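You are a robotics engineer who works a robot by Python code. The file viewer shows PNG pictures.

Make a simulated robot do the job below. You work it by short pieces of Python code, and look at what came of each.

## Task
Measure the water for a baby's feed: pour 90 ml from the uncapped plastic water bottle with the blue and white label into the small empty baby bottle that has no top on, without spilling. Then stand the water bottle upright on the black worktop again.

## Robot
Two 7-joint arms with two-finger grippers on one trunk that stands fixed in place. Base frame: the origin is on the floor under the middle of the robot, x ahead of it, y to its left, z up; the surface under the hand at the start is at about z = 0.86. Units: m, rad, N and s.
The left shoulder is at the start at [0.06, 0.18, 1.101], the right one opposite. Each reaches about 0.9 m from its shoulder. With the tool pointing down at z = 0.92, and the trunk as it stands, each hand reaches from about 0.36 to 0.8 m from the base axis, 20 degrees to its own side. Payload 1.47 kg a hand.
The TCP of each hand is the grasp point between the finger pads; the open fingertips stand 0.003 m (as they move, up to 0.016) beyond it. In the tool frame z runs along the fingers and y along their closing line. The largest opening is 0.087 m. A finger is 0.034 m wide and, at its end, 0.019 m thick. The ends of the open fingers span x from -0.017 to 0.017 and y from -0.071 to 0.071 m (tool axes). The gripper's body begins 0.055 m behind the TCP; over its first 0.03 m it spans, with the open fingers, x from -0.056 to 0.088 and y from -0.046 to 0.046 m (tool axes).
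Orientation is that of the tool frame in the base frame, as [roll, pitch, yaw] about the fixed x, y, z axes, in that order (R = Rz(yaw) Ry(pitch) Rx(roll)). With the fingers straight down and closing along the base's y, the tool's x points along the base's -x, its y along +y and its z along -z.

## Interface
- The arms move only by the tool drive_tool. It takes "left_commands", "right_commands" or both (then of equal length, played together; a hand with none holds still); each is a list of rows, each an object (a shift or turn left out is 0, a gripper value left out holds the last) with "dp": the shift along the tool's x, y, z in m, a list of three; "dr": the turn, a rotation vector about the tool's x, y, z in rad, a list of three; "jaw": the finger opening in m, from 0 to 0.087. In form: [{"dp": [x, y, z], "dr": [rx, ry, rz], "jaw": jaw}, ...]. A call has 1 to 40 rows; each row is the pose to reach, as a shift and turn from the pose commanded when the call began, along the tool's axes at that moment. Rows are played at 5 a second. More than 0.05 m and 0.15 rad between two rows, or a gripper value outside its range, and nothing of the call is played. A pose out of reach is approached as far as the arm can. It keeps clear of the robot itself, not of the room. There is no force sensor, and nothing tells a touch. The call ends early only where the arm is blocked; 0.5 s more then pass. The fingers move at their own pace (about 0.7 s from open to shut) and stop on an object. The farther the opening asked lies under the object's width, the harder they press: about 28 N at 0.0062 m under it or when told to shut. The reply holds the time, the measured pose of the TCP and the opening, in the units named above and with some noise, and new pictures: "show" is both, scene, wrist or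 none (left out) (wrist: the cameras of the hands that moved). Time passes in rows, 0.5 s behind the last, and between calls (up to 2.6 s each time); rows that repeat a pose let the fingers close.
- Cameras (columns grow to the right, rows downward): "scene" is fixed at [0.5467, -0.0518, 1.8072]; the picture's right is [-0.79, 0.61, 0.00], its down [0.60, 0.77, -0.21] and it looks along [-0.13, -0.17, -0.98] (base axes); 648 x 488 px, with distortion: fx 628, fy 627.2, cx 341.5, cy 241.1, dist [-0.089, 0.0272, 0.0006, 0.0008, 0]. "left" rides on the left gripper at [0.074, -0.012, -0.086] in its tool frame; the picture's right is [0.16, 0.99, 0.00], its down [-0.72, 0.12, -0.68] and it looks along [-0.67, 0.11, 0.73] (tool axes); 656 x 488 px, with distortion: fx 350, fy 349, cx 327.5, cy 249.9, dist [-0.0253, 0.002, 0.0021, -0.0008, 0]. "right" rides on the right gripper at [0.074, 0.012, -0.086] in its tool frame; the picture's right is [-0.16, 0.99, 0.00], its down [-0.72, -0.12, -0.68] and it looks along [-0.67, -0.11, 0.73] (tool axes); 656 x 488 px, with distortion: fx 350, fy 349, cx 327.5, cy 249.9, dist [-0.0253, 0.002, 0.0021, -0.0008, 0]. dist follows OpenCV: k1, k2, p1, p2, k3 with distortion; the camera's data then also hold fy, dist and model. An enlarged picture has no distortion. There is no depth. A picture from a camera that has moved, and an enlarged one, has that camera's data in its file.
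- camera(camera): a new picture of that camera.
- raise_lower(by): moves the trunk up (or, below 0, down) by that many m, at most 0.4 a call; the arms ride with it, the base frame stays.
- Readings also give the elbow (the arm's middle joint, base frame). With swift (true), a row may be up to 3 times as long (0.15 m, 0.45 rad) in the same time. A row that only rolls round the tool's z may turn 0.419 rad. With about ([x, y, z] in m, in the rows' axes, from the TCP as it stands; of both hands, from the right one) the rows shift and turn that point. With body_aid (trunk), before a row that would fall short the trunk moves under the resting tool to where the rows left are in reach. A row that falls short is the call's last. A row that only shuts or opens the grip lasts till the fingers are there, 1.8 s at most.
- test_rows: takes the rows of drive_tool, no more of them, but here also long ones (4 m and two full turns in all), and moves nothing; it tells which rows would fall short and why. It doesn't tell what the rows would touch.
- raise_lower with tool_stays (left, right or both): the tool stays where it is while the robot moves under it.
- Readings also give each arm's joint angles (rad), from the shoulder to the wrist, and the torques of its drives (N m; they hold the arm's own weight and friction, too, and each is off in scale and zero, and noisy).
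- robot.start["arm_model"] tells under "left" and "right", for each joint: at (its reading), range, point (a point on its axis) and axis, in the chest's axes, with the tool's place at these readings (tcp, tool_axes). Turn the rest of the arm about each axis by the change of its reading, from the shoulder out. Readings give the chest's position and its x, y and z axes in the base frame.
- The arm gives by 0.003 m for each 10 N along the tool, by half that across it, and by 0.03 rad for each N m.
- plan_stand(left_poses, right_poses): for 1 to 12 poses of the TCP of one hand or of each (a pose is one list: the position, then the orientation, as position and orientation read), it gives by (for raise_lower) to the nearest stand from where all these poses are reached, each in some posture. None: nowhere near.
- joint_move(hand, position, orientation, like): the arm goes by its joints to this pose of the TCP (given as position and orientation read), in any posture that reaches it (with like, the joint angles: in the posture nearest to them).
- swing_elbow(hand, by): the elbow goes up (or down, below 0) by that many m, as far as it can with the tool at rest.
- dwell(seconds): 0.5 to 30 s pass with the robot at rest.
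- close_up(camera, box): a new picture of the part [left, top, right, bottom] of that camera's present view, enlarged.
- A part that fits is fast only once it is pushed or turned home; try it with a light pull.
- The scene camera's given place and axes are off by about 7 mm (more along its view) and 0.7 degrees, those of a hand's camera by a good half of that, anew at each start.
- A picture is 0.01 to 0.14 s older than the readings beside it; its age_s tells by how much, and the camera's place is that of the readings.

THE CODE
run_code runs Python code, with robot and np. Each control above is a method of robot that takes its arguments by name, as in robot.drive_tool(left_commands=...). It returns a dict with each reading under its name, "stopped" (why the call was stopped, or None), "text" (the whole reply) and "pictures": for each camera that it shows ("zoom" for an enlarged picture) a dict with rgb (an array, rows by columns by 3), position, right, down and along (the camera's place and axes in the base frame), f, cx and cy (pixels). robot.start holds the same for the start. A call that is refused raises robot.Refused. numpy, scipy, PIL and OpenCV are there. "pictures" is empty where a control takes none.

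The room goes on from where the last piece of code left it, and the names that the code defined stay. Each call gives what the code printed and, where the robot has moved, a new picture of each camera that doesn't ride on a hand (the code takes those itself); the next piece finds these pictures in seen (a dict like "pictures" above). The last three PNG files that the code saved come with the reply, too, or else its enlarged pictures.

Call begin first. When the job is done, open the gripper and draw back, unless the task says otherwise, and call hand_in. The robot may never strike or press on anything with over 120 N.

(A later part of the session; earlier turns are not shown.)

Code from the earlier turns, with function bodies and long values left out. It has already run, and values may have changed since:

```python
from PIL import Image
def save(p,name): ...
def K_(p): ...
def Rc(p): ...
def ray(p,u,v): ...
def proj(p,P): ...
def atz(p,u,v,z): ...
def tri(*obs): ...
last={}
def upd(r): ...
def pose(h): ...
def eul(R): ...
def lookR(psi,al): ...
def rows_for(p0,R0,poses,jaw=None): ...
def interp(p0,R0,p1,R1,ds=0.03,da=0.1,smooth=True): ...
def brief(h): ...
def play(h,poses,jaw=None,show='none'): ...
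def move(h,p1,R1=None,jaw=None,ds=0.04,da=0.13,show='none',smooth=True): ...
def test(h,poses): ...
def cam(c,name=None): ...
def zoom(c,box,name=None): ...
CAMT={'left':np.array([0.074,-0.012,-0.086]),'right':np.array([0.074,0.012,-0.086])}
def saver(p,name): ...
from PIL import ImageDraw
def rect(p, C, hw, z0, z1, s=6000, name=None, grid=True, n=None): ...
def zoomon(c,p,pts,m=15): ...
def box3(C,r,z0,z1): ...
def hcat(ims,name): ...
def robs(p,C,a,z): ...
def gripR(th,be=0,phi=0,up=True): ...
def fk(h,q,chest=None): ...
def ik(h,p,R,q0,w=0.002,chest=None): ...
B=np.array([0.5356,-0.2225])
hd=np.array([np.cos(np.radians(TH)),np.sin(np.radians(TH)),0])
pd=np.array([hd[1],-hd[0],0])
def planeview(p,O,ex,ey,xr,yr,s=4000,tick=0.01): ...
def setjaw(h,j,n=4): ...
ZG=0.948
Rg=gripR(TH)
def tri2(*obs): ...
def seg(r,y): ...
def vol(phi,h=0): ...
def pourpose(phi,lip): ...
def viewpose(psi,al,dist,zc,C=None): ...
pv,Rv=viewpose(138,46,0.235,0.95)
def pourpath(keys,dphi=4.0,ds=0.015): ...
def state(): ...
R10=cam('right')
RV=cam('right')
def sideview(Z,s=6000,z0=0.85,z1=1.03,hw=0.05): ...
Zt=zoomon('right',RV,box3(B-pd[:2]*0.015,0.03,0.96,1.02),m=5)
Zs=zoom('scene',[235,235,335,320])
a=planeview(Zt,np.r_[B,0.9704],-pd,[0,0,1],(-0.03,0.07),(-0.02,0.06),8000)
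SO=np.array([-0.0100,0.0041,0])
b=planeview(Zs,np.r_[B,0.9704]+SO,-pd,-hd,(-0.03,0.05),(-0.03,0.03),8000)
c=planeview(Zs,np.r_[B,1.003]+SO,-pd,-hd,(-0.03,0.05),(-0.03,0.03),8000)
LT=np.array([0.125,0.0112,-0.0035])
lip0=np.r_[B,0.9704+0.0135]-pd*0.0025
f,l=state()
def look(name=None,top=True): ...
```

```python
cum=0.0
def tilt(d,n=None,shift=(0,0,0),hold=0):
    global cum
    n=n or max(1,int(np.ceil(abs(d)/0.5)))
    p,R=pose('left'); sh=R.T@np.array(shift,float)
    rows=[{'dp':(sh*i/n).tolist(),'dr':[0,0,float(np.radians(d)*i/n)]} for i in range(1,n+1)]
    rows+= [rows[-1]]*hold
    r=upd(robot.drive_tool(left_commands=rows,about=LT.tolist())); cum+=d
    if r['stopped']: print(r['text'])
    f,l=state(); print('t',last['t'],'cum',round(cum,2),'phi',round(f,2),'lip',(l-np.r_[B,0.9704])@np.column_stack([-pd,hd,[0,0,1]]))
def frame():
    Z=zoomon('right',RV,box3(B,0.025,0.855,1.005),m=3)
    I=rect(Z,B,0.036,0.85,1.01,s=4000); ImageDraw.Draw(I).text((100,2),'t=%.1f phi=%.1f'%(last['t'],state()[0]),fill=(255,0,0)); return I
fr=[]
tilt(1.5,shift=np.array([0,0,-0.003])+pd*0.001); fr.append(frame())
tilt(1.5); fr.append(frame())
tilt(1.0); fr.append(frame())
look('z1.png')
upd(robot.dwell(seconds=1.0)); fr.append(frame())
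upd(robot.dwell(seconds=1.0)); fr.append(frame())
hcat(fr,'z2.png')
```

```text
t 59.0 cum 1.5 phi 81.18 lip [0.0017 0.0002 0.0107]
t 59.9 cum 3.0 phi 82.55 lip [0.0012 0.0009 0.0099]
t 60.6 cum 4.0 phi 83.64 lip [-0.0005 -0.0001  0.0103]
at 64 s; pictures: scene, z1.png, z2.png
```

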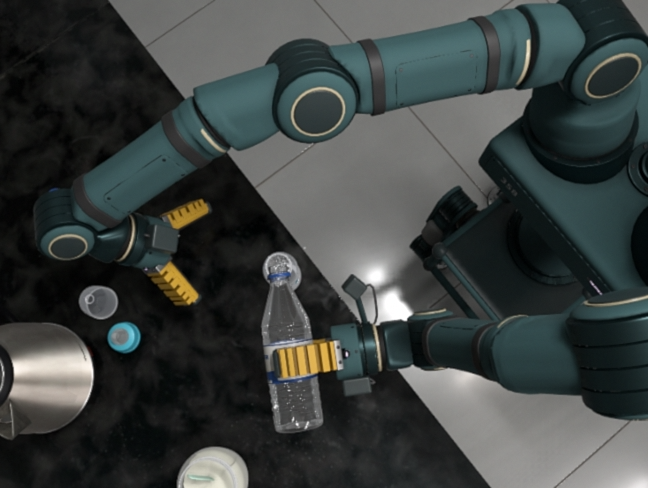

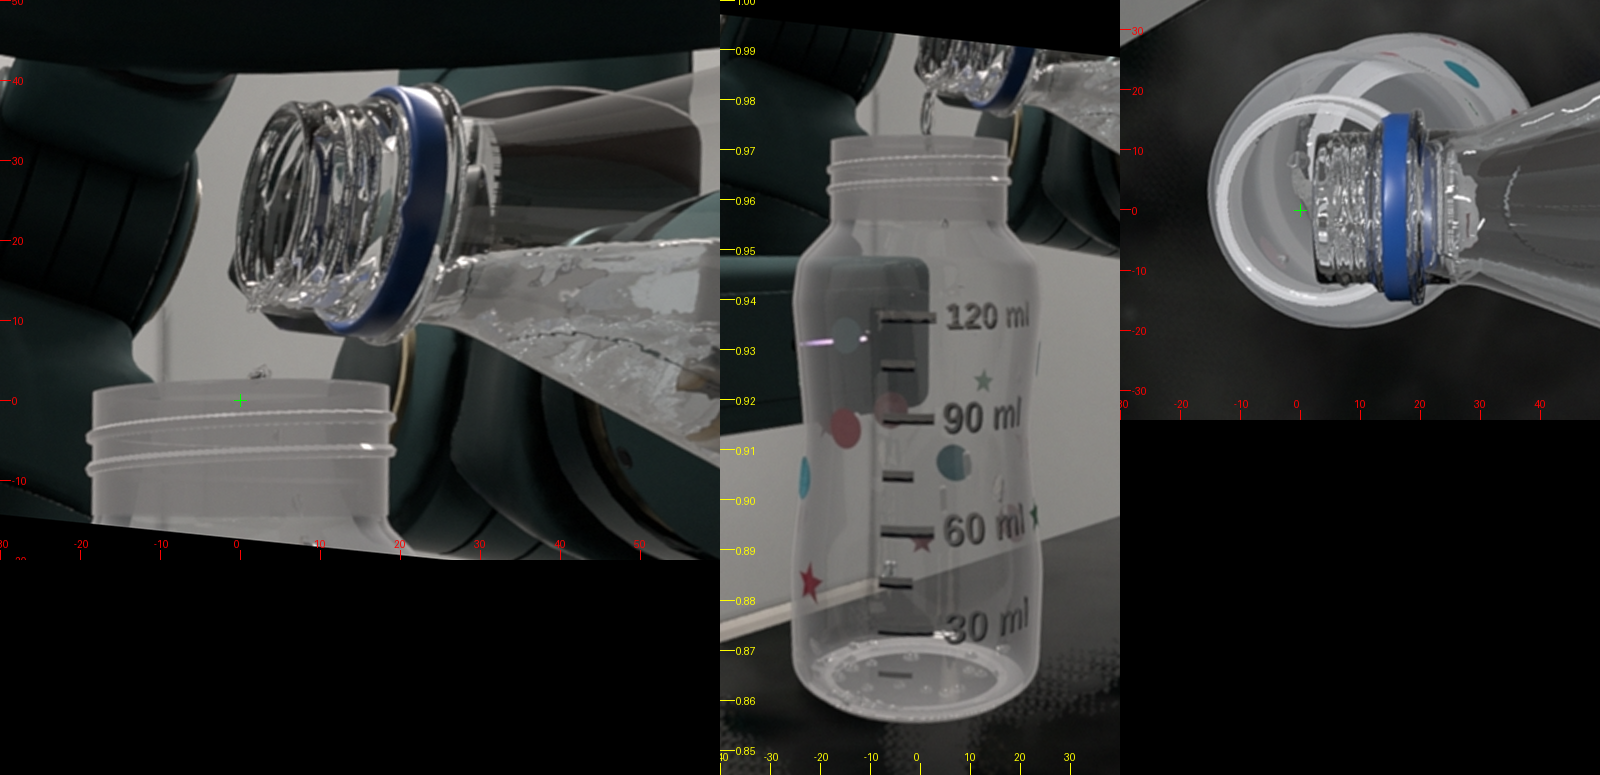

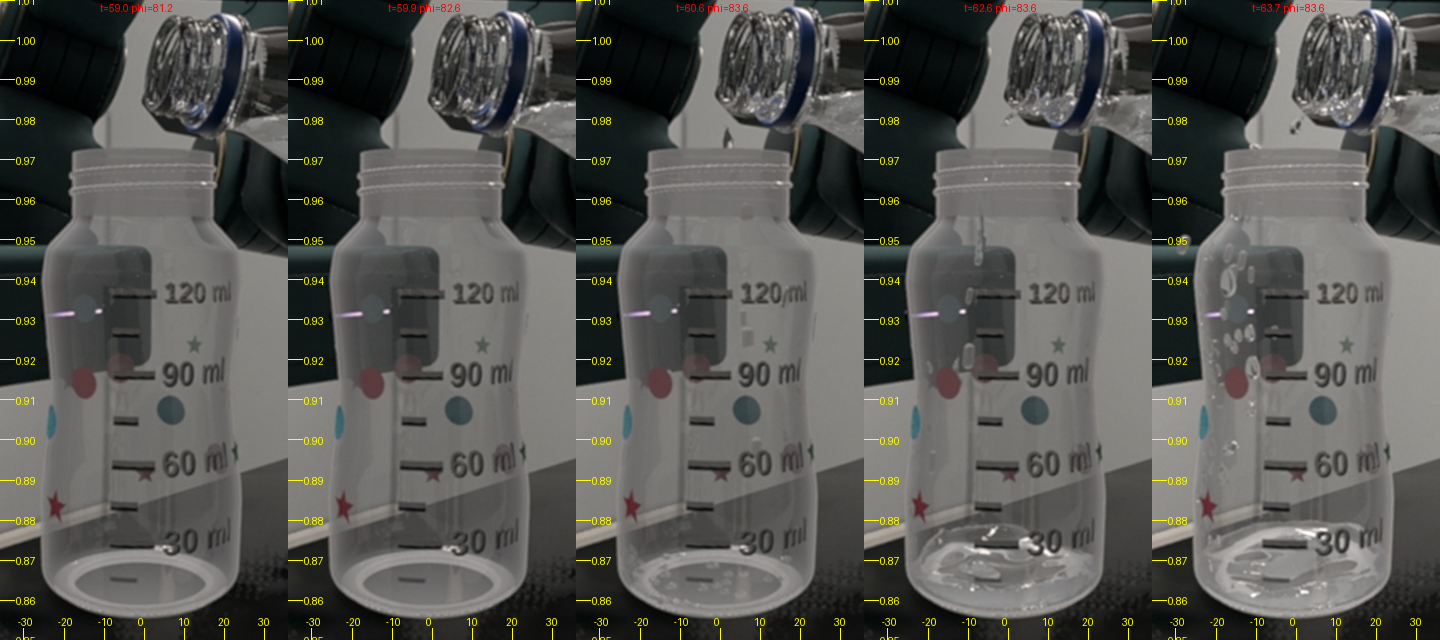

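```python
fr=[]
tilt(0.0,n=2,shift=np.array([0,0,-0.003])-pd*0.004); fr.append(frame())
look('z1.png')
Zs=zoom('scene',[220,200,360,320],'z3.png')
upd(robot.dwell(seconds=1.0)); fr.append(frame())
upd(robot.dwell(seconds=2.0)); fr.append(frame())
hcat(fr,'z2.png')
```

```text
t 67.1 cum 4.0 phi 83.58 lip [0.0068 0.0005 0.0064]
at 71 s; pictures: scene, z1.png, z3.png, z2.png
```

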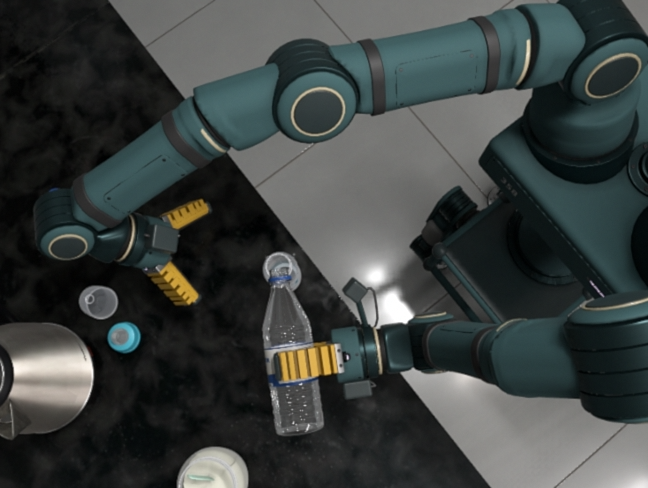

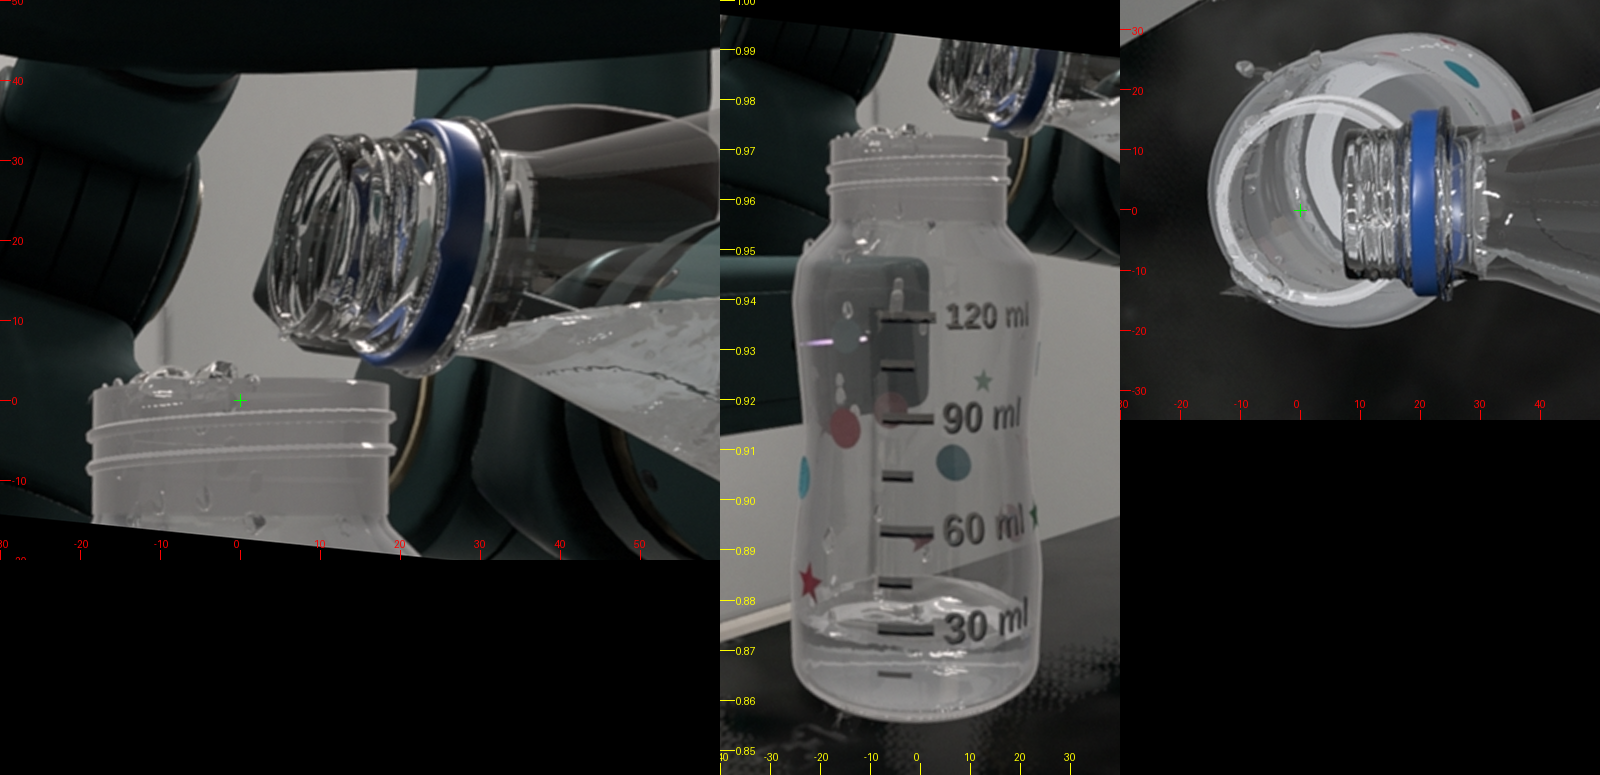

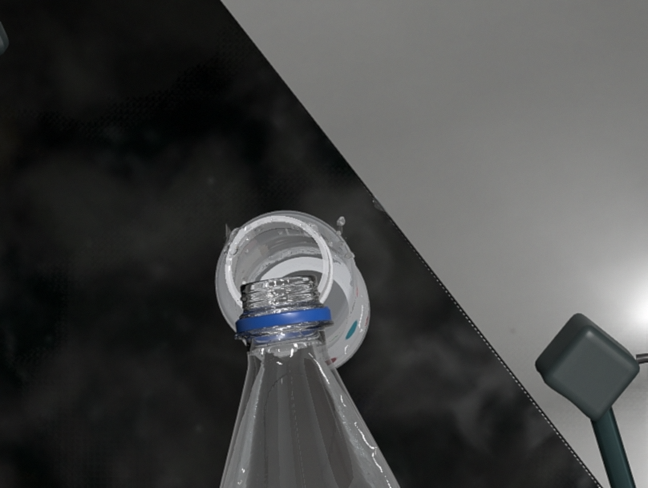

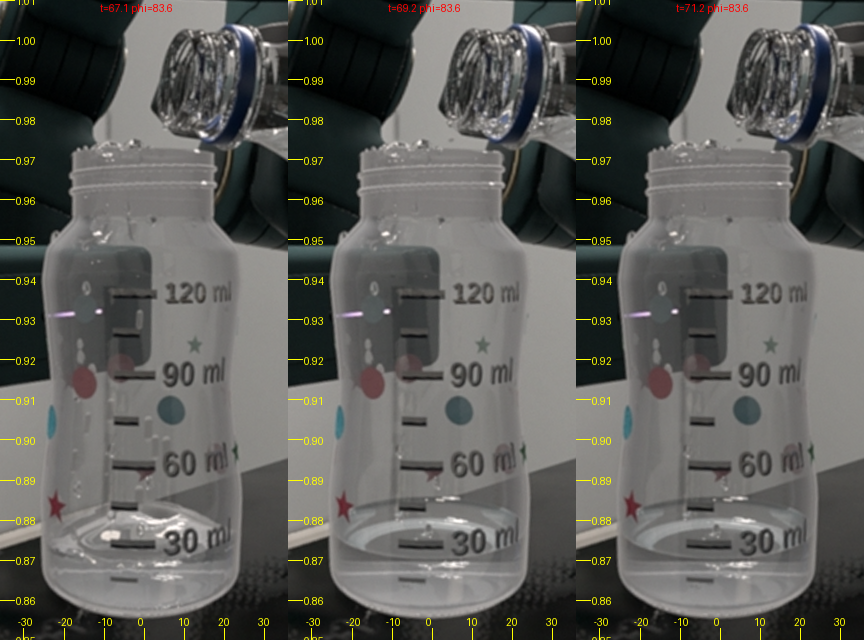

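```python
Zd=zoom('right',[200,60,470,262]); saver(Zd,'z3.png')
fr=[];tops=[]
def top():
    Zs=zoom('scene',[235,235,335,320]); return planeview(Zs,np.r_[B,0.975]+SO,-pd,-hd,(-0.035,0.037),(-0.036,0.036),4000)
def grid(fr,tops,name):
    W=sum(i.width for i in fr);o=Image.new('RGB',(W,fr[0].height+tops[0].height));x=0
    for a,b in zip(fr,tops): o.paste(a,(x,0));o.paste(b,(x,a.height));x+=a.width
    o.save(name)
tilt(0.5,n=4); fr.append(frame()); tops.append(top())
for i in range(4):
    upd(robot.dwell(seconds=0.5)); fr.append(frame()); tops.append(top())
grid(fr,tops,'z2.png')
```

```text
t 72.1 cum 4.5 phi 84.1 lip [0.0056 0.0014 0.0068]
at 75 s; pictures: scene, z3.png, z2.png
```

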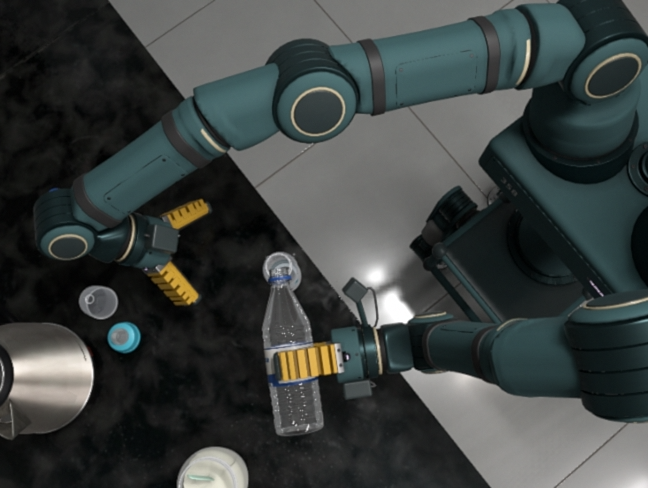

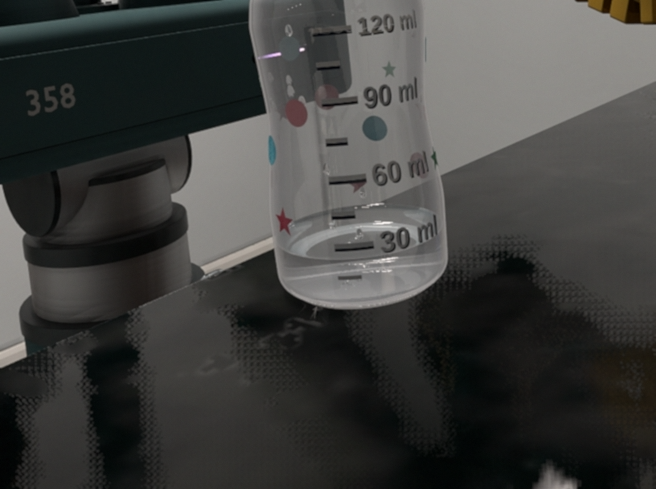

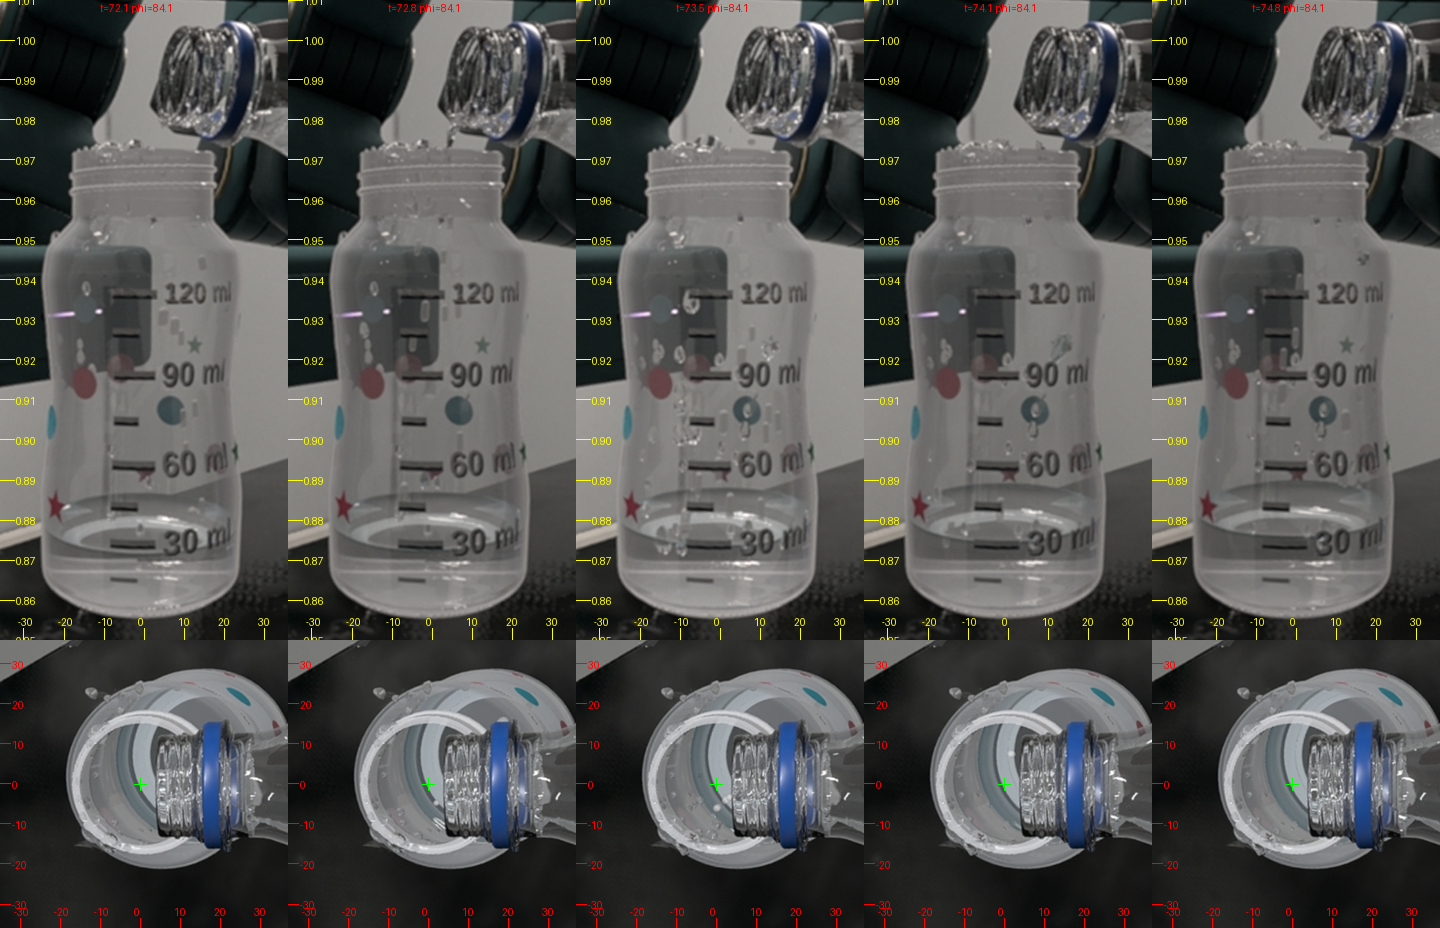

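```python
fr=[];tops=[]
for i in range(4):
    tilt(0.3,n=9); fr.append(frame()); tops.append(top())
upd(robot.dwell(seconds=2.0)); fr.append(frame()); tops.append(top())
grid(fr,tops,'z2.png')
```

```text
t 78.7 cum 4.8 phi 84.56 lip [0.006  0.0003 0.0067]
t 81.1 cum 5.1 phi 85.02 lip [ 0.0064 -0.0009  0.0076]
t 83.3 cum 5.4 phi 84.9 lip [ 0.0056 -0.0002  0.0078]
t 85.7 cum 5.7 phi 85.42 lip [0.0043 0.0004 0.0068]
at 88 s; pictures: scene, z2.png
```

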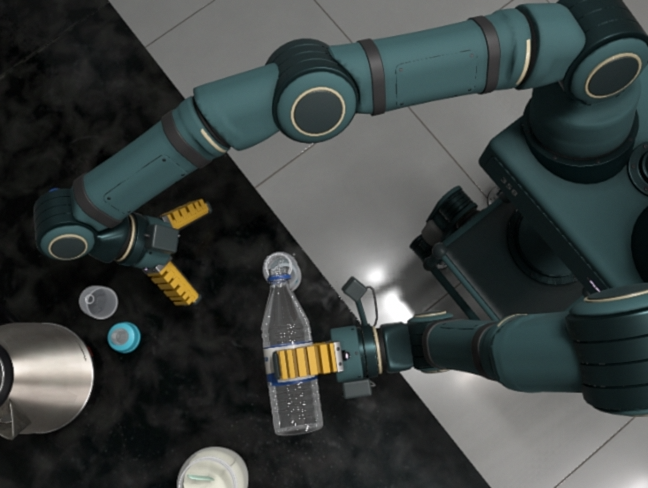

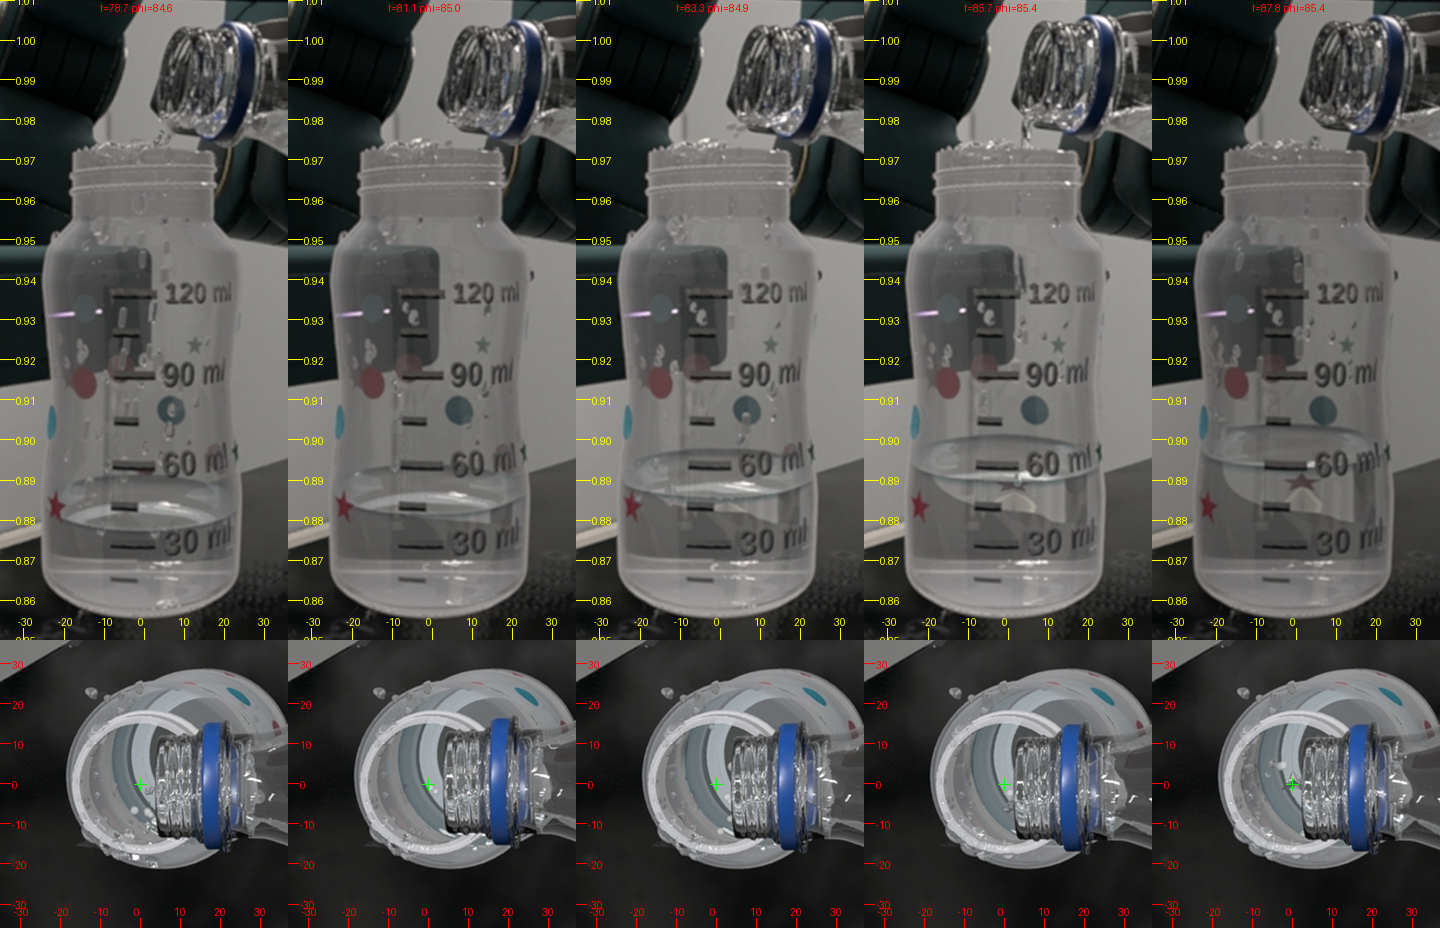

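```python
fr=[];tops=[]
for i in range(3):
    tilt(0.233,n=9,shift=-hd*0.0003); fr.append(frame()); tops.append(top())
upd(robot.dwell(seconds=1.5)); fr.append(frame()); tops.append(top())
upd(robot.dwell(seconds=1.5)); fr.append(frame()); tops.append(top())
grid(fr,tops,'z2.png')
```

```text
t 92.4 cum 5.93 phi 85.42 lip [0.0052 0.0009 0.0066]
t 94.5 cum 6.17 phi 85.93 lip [ 0.0063 -0.001   0.0058]
t 96.7 cum 6.4 phi 85.93 lip [ 0.005  -0.0003  0.0061]
at 100 s; pictures: scene, z2.png
```

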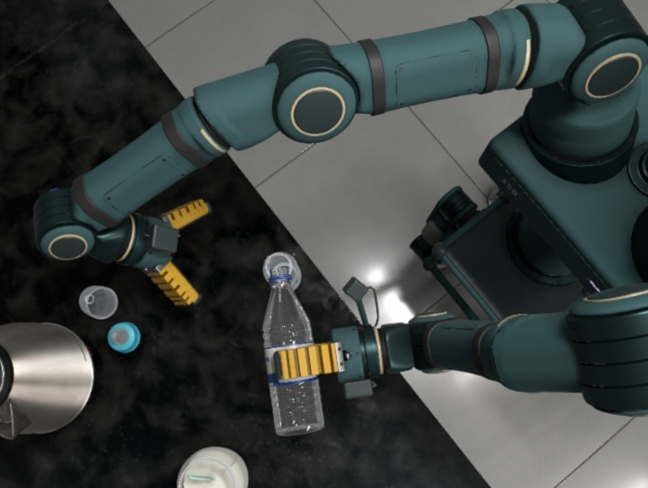

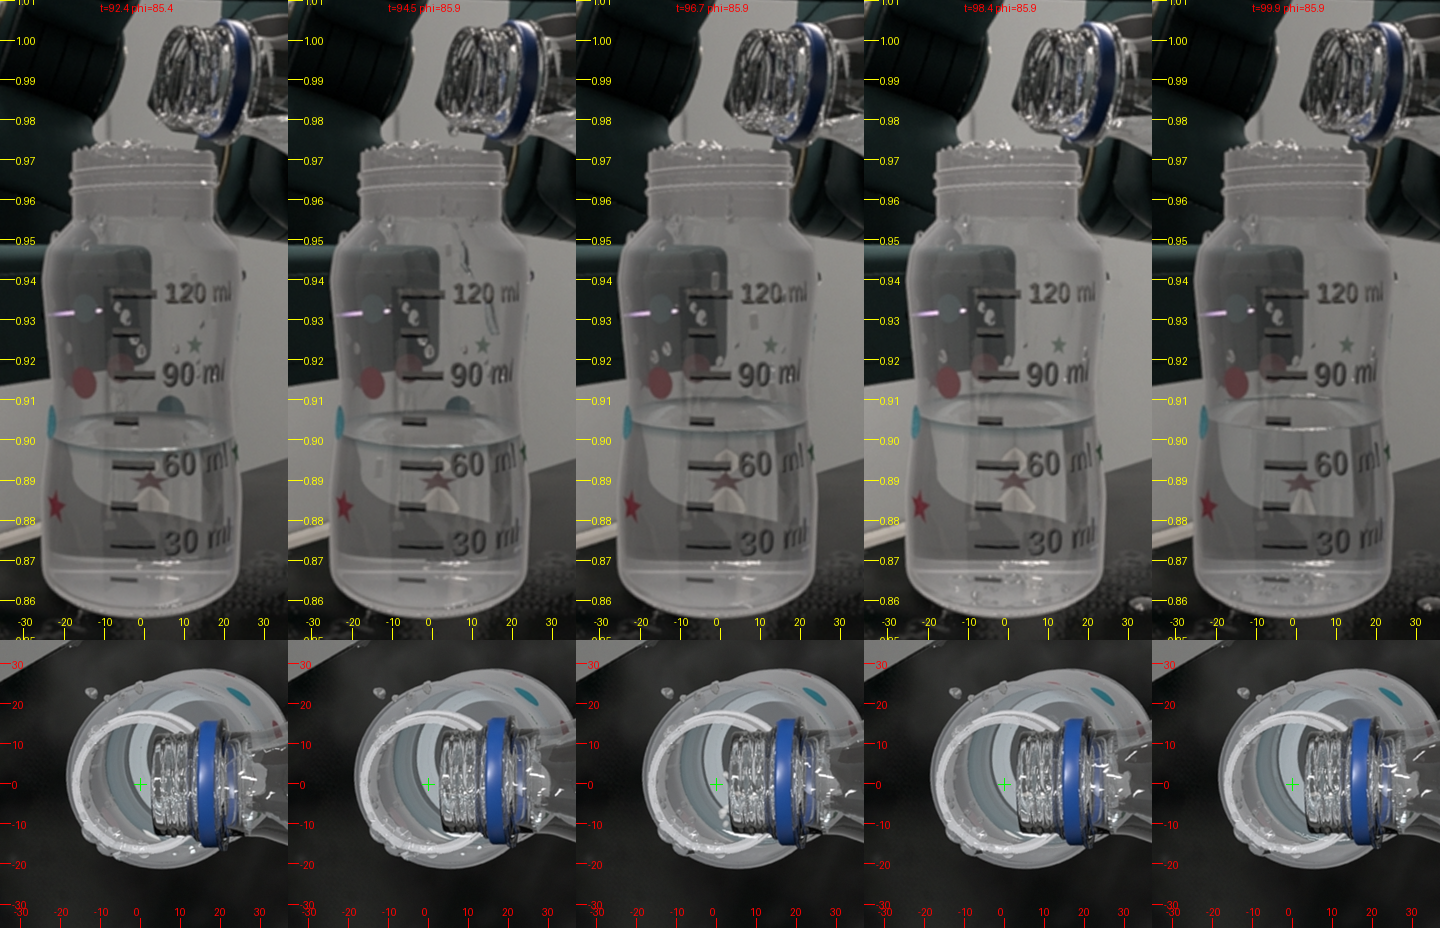

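```python
fr=[];tops=[]
tilt(0.3,n=6,shift=pd*0.0015+np.array([0,0,0.0005])); fr.append(frame()); tops.append(top())
tilt(0.3,n=7); fr.append(frame()); tops.append(top())
for i in range(3):
    upd(robot.dwell(seconds=1.5)); fr.append(frame()); tops.append(top())
grid(fr,tops,'z2.png')
```

```text
t 101.2 cum 6.7 phi 86.1 lip [ 0.0032 -0.0004  0.0085]
t 103.1 cum 7.0 phi 86.79 lip [ 0.0022 -0.0003  0.0079]
at 108 s; pictures: scene, z2.png
```

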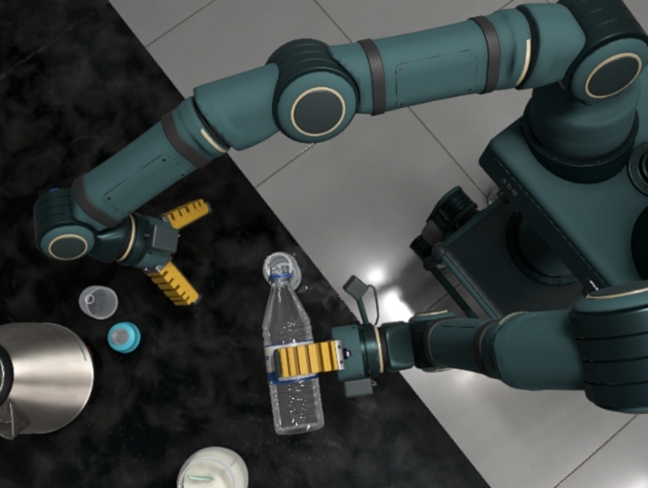

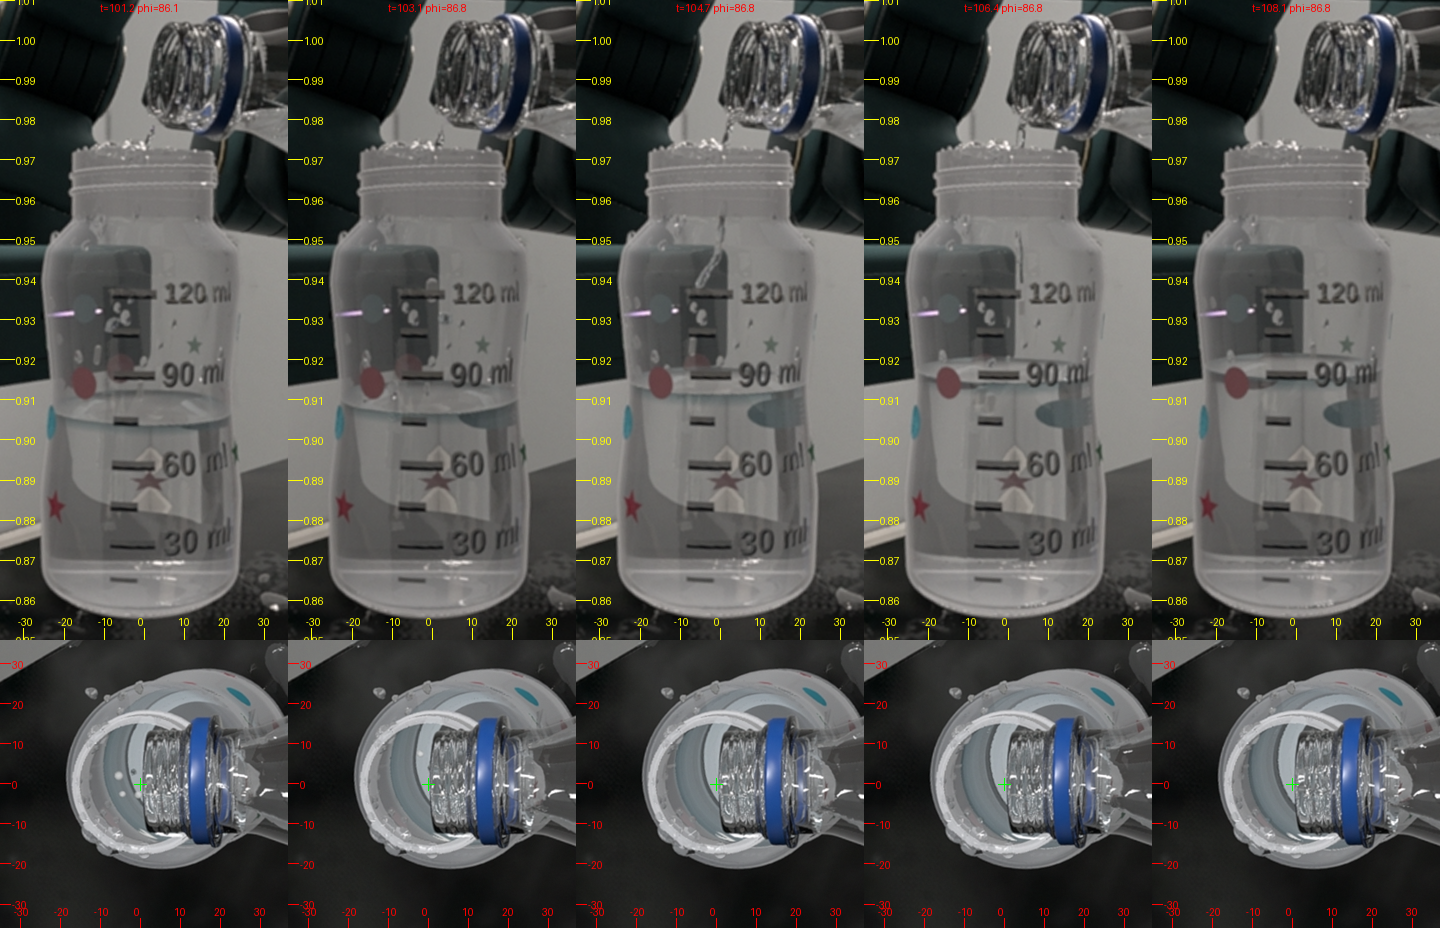

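```python
def lev(RV,name=None):
    Z=zoomon('right',RV,box3(B,0.022,0.90,0.93),m=2)
    I=rect(Z,B,0.03,0.895,0.94,s=14000)
    if name:I.save(name)
    return I
lev(RV,'z1.png')
Zs=zoom('scene',[240,225,350,320],'z3.png')
Zd=zoom('right',[200,60,470,262]); saver(Zd,'z2.png')
```

```text
at 109 s; pictures: z1.png, z3.png, z2.png
```

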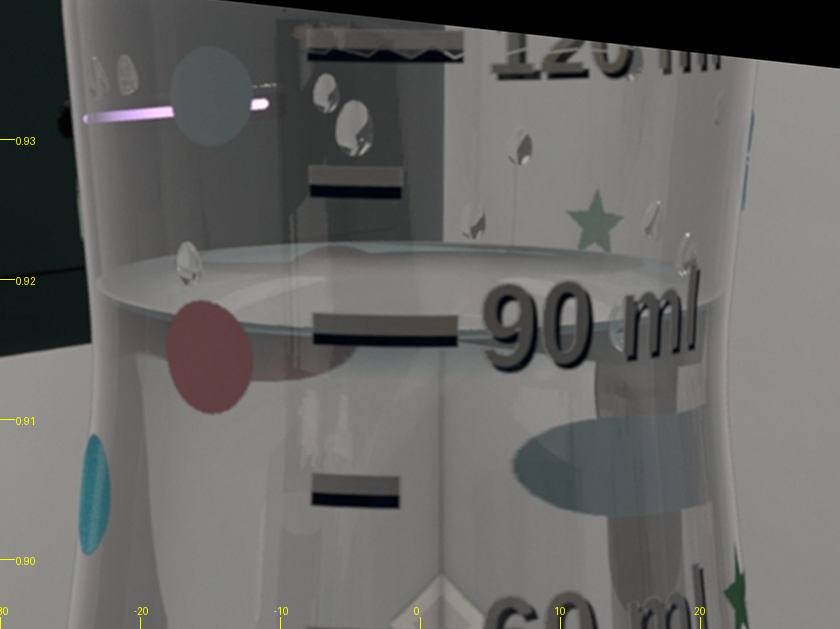

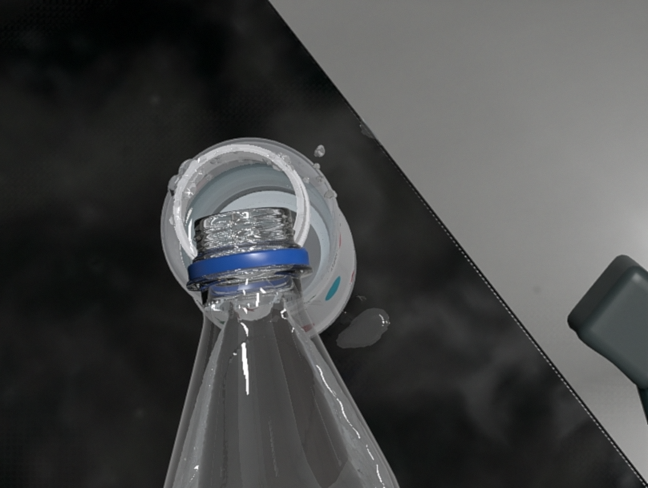

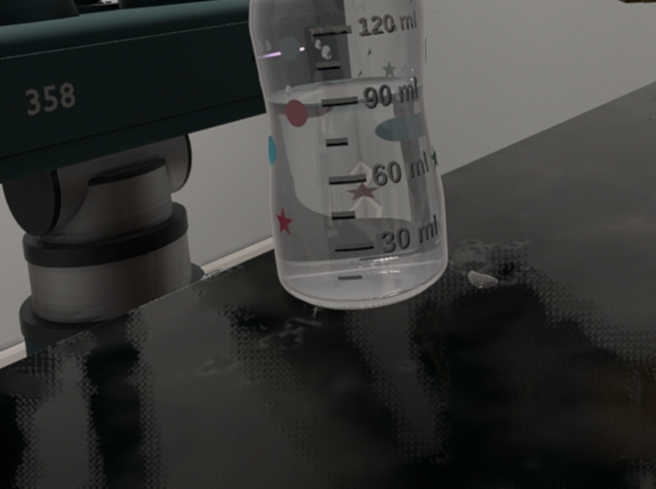

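```python
fr=[];tops=[]
tilt(-4,n=6,shift=[0,0,0.003]); fr.append(frame()); tops.append(top())
tilt(-6,n=7,shift=[0,0,0.006],hold=4); fr.append(frame()); tops.append(top())
tilt(-12,n=8,shift=[0,0,0.018],hold=2); fr.append(frame()); tops.append(top())
grid(fr,tops,'z2.png'); lev(RV,'z1.png')
```

```text
t 110.9 cum 3.0 phi 82.78 lip [ 0.0047 -0.0002  0.0107]
t 113.4 cum -3.0 phi 76.54 lip [ 0.0029 -0.0023  0.0176]
t 115.5 cum -15.0 phi 64.62 lip [ 0.0032 -0.0013  0.0343]
at 116 s; pictures: scene, z2.png, z1.png
```

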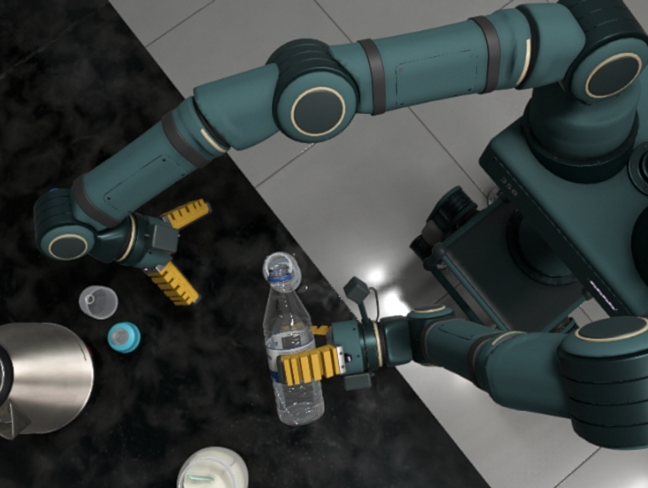

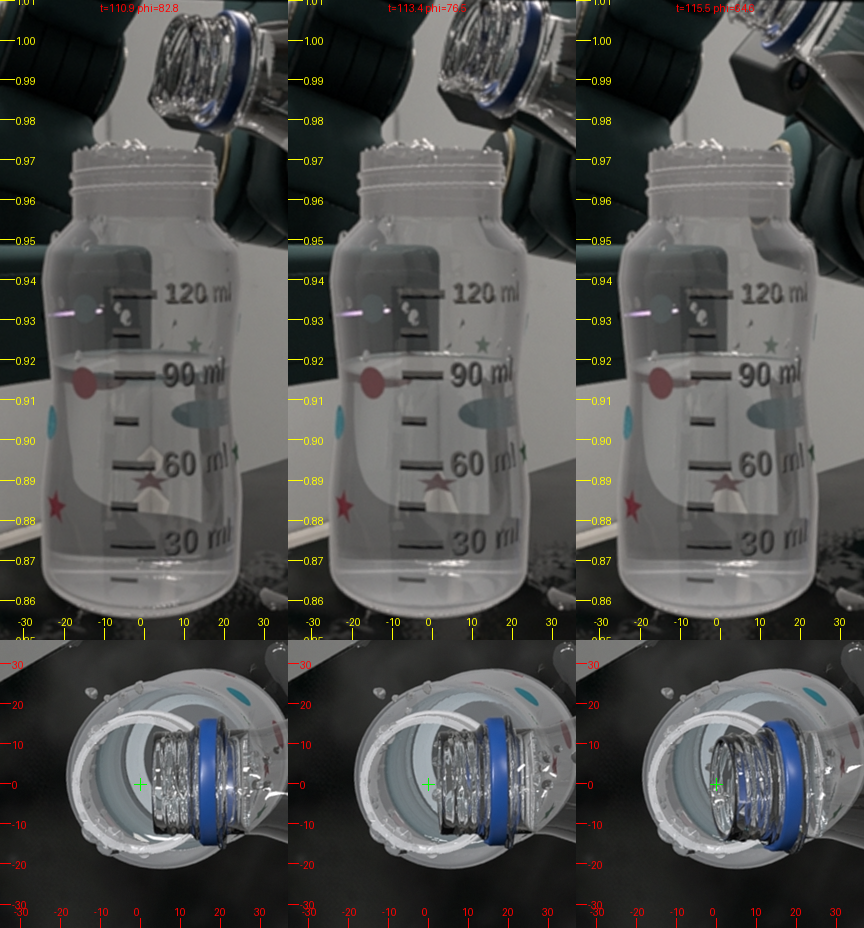

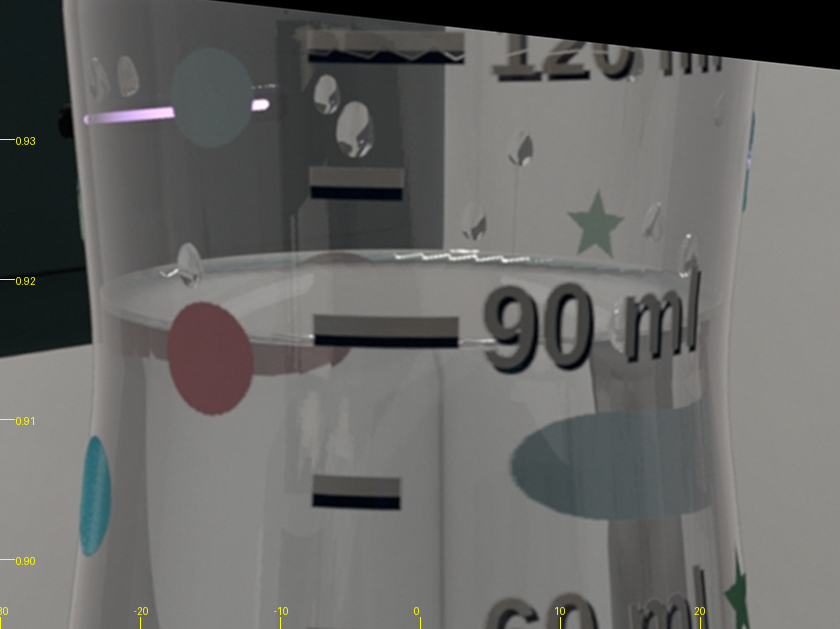

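```python
f,l=state()
Wd=np.array([0.618,-0.081])
lend=np.r_[B,1.02]-pd*0.14+Rg@LT
play('left',pourpath([(f,l),(55,lip0+[0,0,0.058]-pd*0.025),(30,lip0+[0,0,0.12]-pd*0.06),(0,lend)],dphi=3)); brief('left')
move('left',np.r_[Wd,ZG+0.02]+hd*0.004,Rg,ds=0.015)
pv2,Rv2=viewpose(118,44,0.25,0.99); move('right',pv2,Rv2)
R11=cam('right'); saver(R11,'r.png'); L8=cam('left','l.png')
Z=zoomon('right',R11,box3(Wd,0.035,0.85,1.10)); rect(Z,Wd,0.06,0.84,1.11,s=3000,name='z2.png')
```

```text
t 120.5 left [0.6082, -0.1009, 1.0208] [-1.541, -1.566, -2.129] open 0.0612 q [-0.08, 0.97, 0.328, 2.04, -0.185, -1.19, 2.59] elb [0.3785, 0.2024, 1.2815] stopped None
t 122.0 left [0.6205, -0.0847, 0.9669] [1.374, -1.569, 1.248] open 0.0612 q [-0.035, 1.084, 0.278, 1.977, -0.284, -1.234, 2.627] elb [0.3978, 0.2046, 1.234] stopped None
t 123.5 right [0.5848, -0.3491, 0.9843] [3.139, 0.796, -1.079] open 0.087 q [0.553, 0.956, 0.293, 0.939, -0.014, 1.73, -2.321] elb [0.3359, -0.3891, 1.2145] stopped None
at 123 s; pictures: scene, r.png, l.png, z2.png
```

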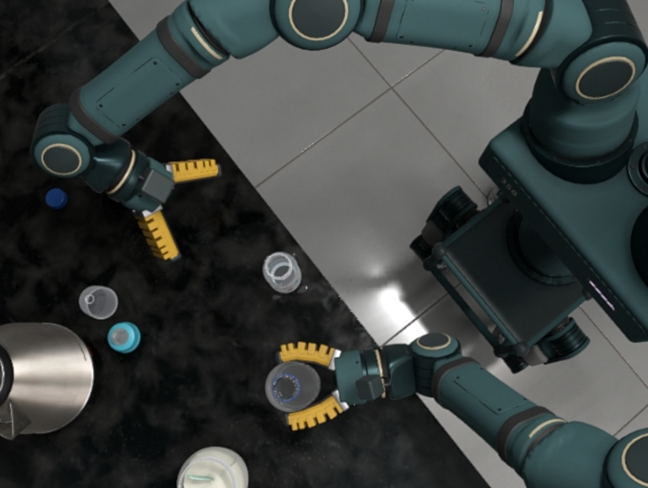

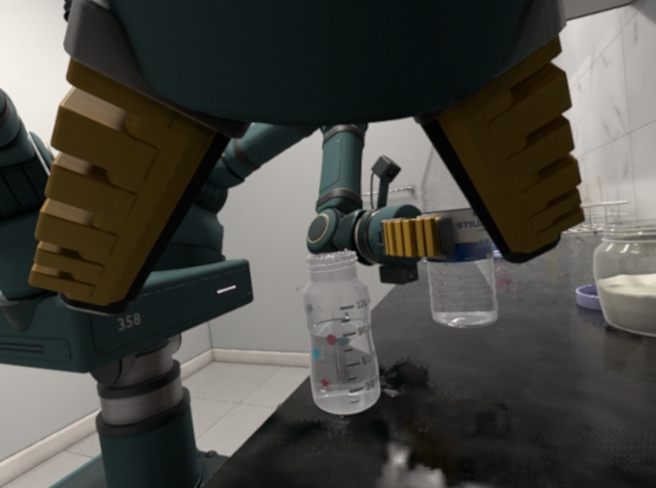

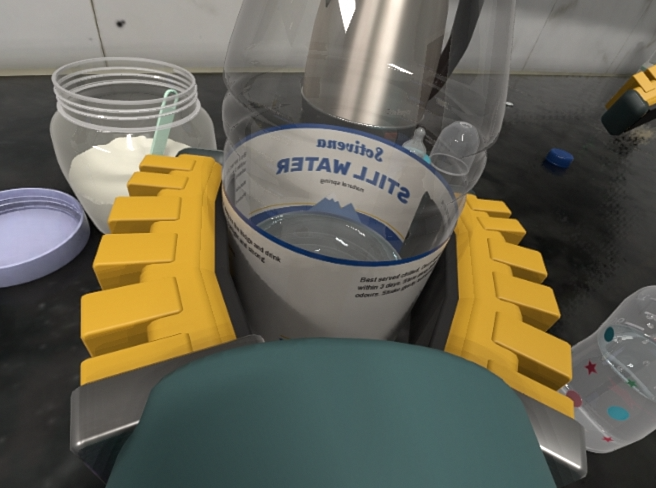

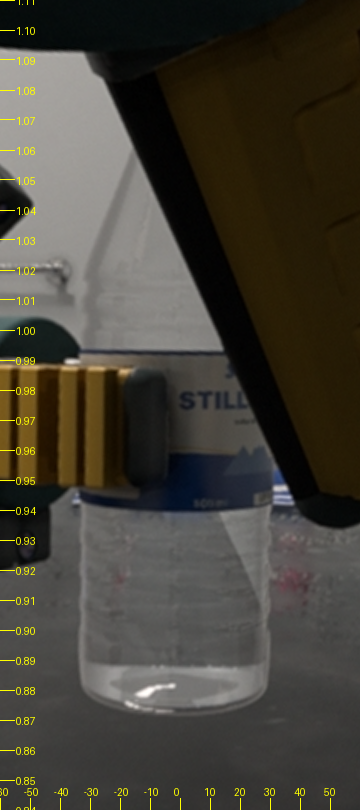

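```python
print(last['left_joint torques'])
move('left',np.r_[Wd,ZG+0.004]+hd*0.004,Rg,ds=0.005); print(last['left_joint torques'])
move('left',np.r_[Wd,ZG-0.001]+hd*0.004,Rg,ds=0.002); print(last['left_joint torques'])
upd(robot.dwell(seconds=0.6)); print(last['left_joint torques'],last['left_position'])
R12=cam('right'); Z=zoomon('right',R12,box3(Wd,0.035,0.85,0.99)); rect(Z,Wd,0.06,0.84,1.0,s=4000,name='z2.png'); L9=cam('left','l.png')
```

```text
[-8.26, -21.08, 6.96, -3.55, -0.85, -1.45, -0.06]
t 124.9 left [0.621, -0.0822, 0.9515] [1.332, -1.569, 1.289] open 0.0612 q [-0.023, 1.119, 0.269, 1.963, -0.309, -1.251, 2.625] elb [0.4034, 0.2071, 1.225] stopped None
[-7.42, -21.07, 6.68, -3.64, -0.85, -1.4, 0.01]
t 125.9 left [0.6206, -0.0817, 0.9486] [0.981, -1.569, 1.631] open 0.0612 q [-0.017, 1.126, 0.267, 1.958, -0.325, -1.248, 2.632] elb [0.4045, 0.2079, 1.2189] stopped None
[-7.42, -18.71, 5.96, -2.75, -0.77, -1.04, -0.04]
[-7.77, -18.54, 6.0, -2.38, -0.49, -0.67, -0.03] [0.6206, -0.0817, 0.9486]
at 127 s; pictures: scene, z2.png, l.png
```

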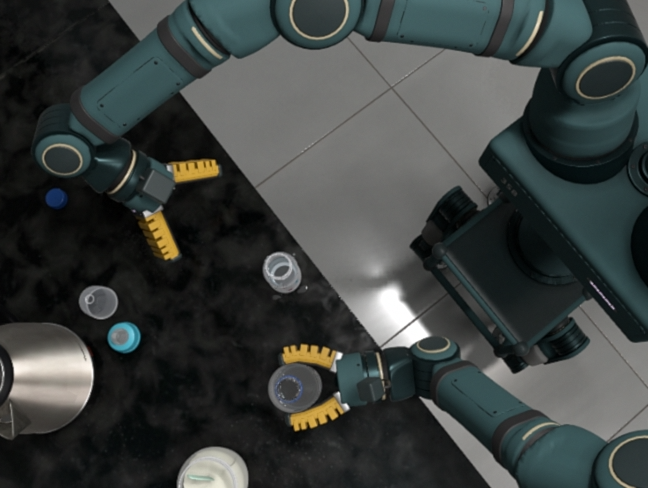

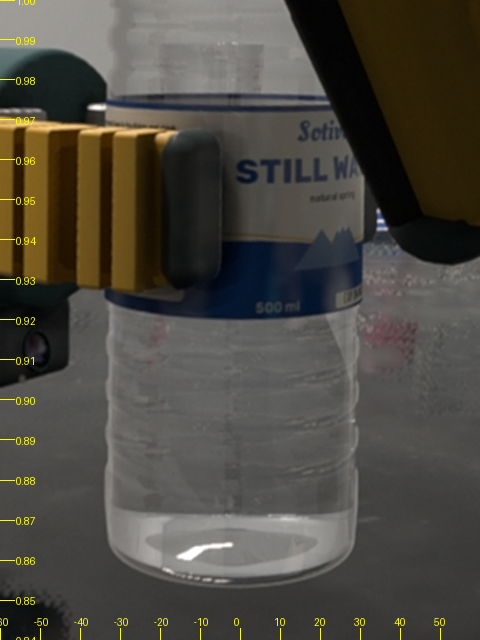

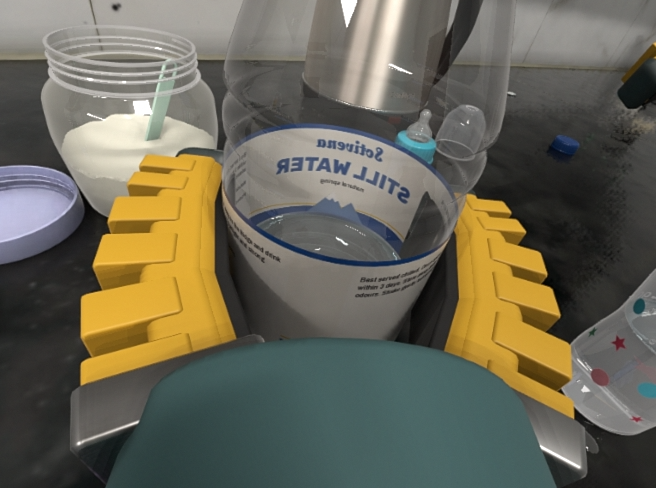

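```python
upd(robot.drive_tool(left_commands=[{'jaw':j} for j in(0.060,0.060,0.064,0.064,0.069,0.075,0.081,0.087,0.087,0.087)])); brief('left')
p,R=pose('left')
move('left',p-hd*0.12+[0,0,0.003],Rg,ds=0.02)
p,R=pose('left')
move('left',p-hd*0.02+[0,0.04,0.15],Rg,ds=0.035)
# level view of the scale
pv3,Rv3=viewpose(125,45,0.235,0.935); print(pv3); move('right',pv3,Rv3,ds=0.02)
upd(robot.dwell(seconds=2))
RF=cam('right'); saver(RF,'r.png'); lev(RF,'z1.png')
Zs=zoom('scene',[200,225,400,430],'z3.png')
```

```text
t 129.3 left [0.6201, -0.0821, 0.9473] [2.697, -1.565, -0.084] open 0.0872 q [-0.03, 1.124, 0.251, 1.958, -0.319, -1.246, 2.642] elb [0.405, 0.2035, 1.2272] stopped None
t 131.6 left [0.5172, -0.0239, 0.9511] [-1.34, -1.566, -2.325] open 0.0872 q [0.059, 1.038, 0.215, 2.34, -0.396, -1.532, 2.569] elb [0.3926, 0.2438, 1.2389] stopped None
t 133.5 left [0.4983, 0.0298, 1.101] [1.905, -1.565, 0.717] open 0.0872 q [0.117, 0.48, 0.326, 2.548, -0.304, -1.223, 2.737] elb [0.2585, 0.2937, 1.3865] stopped None
[ 0.5932 -0.3291  0.9265]
t 134.9 right [0.594, -0.33, 0.9279] [-3.14, 0.789, -0.964] open 0.087 q [0.517, 1.086, 0.284, 0.871, -0.084, 1.712, -2.405] elb [0.3586, -0.3767, 1.1757] stopped None
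at 137 s; pictures: scene, r.png, z1.png, z3.png
```

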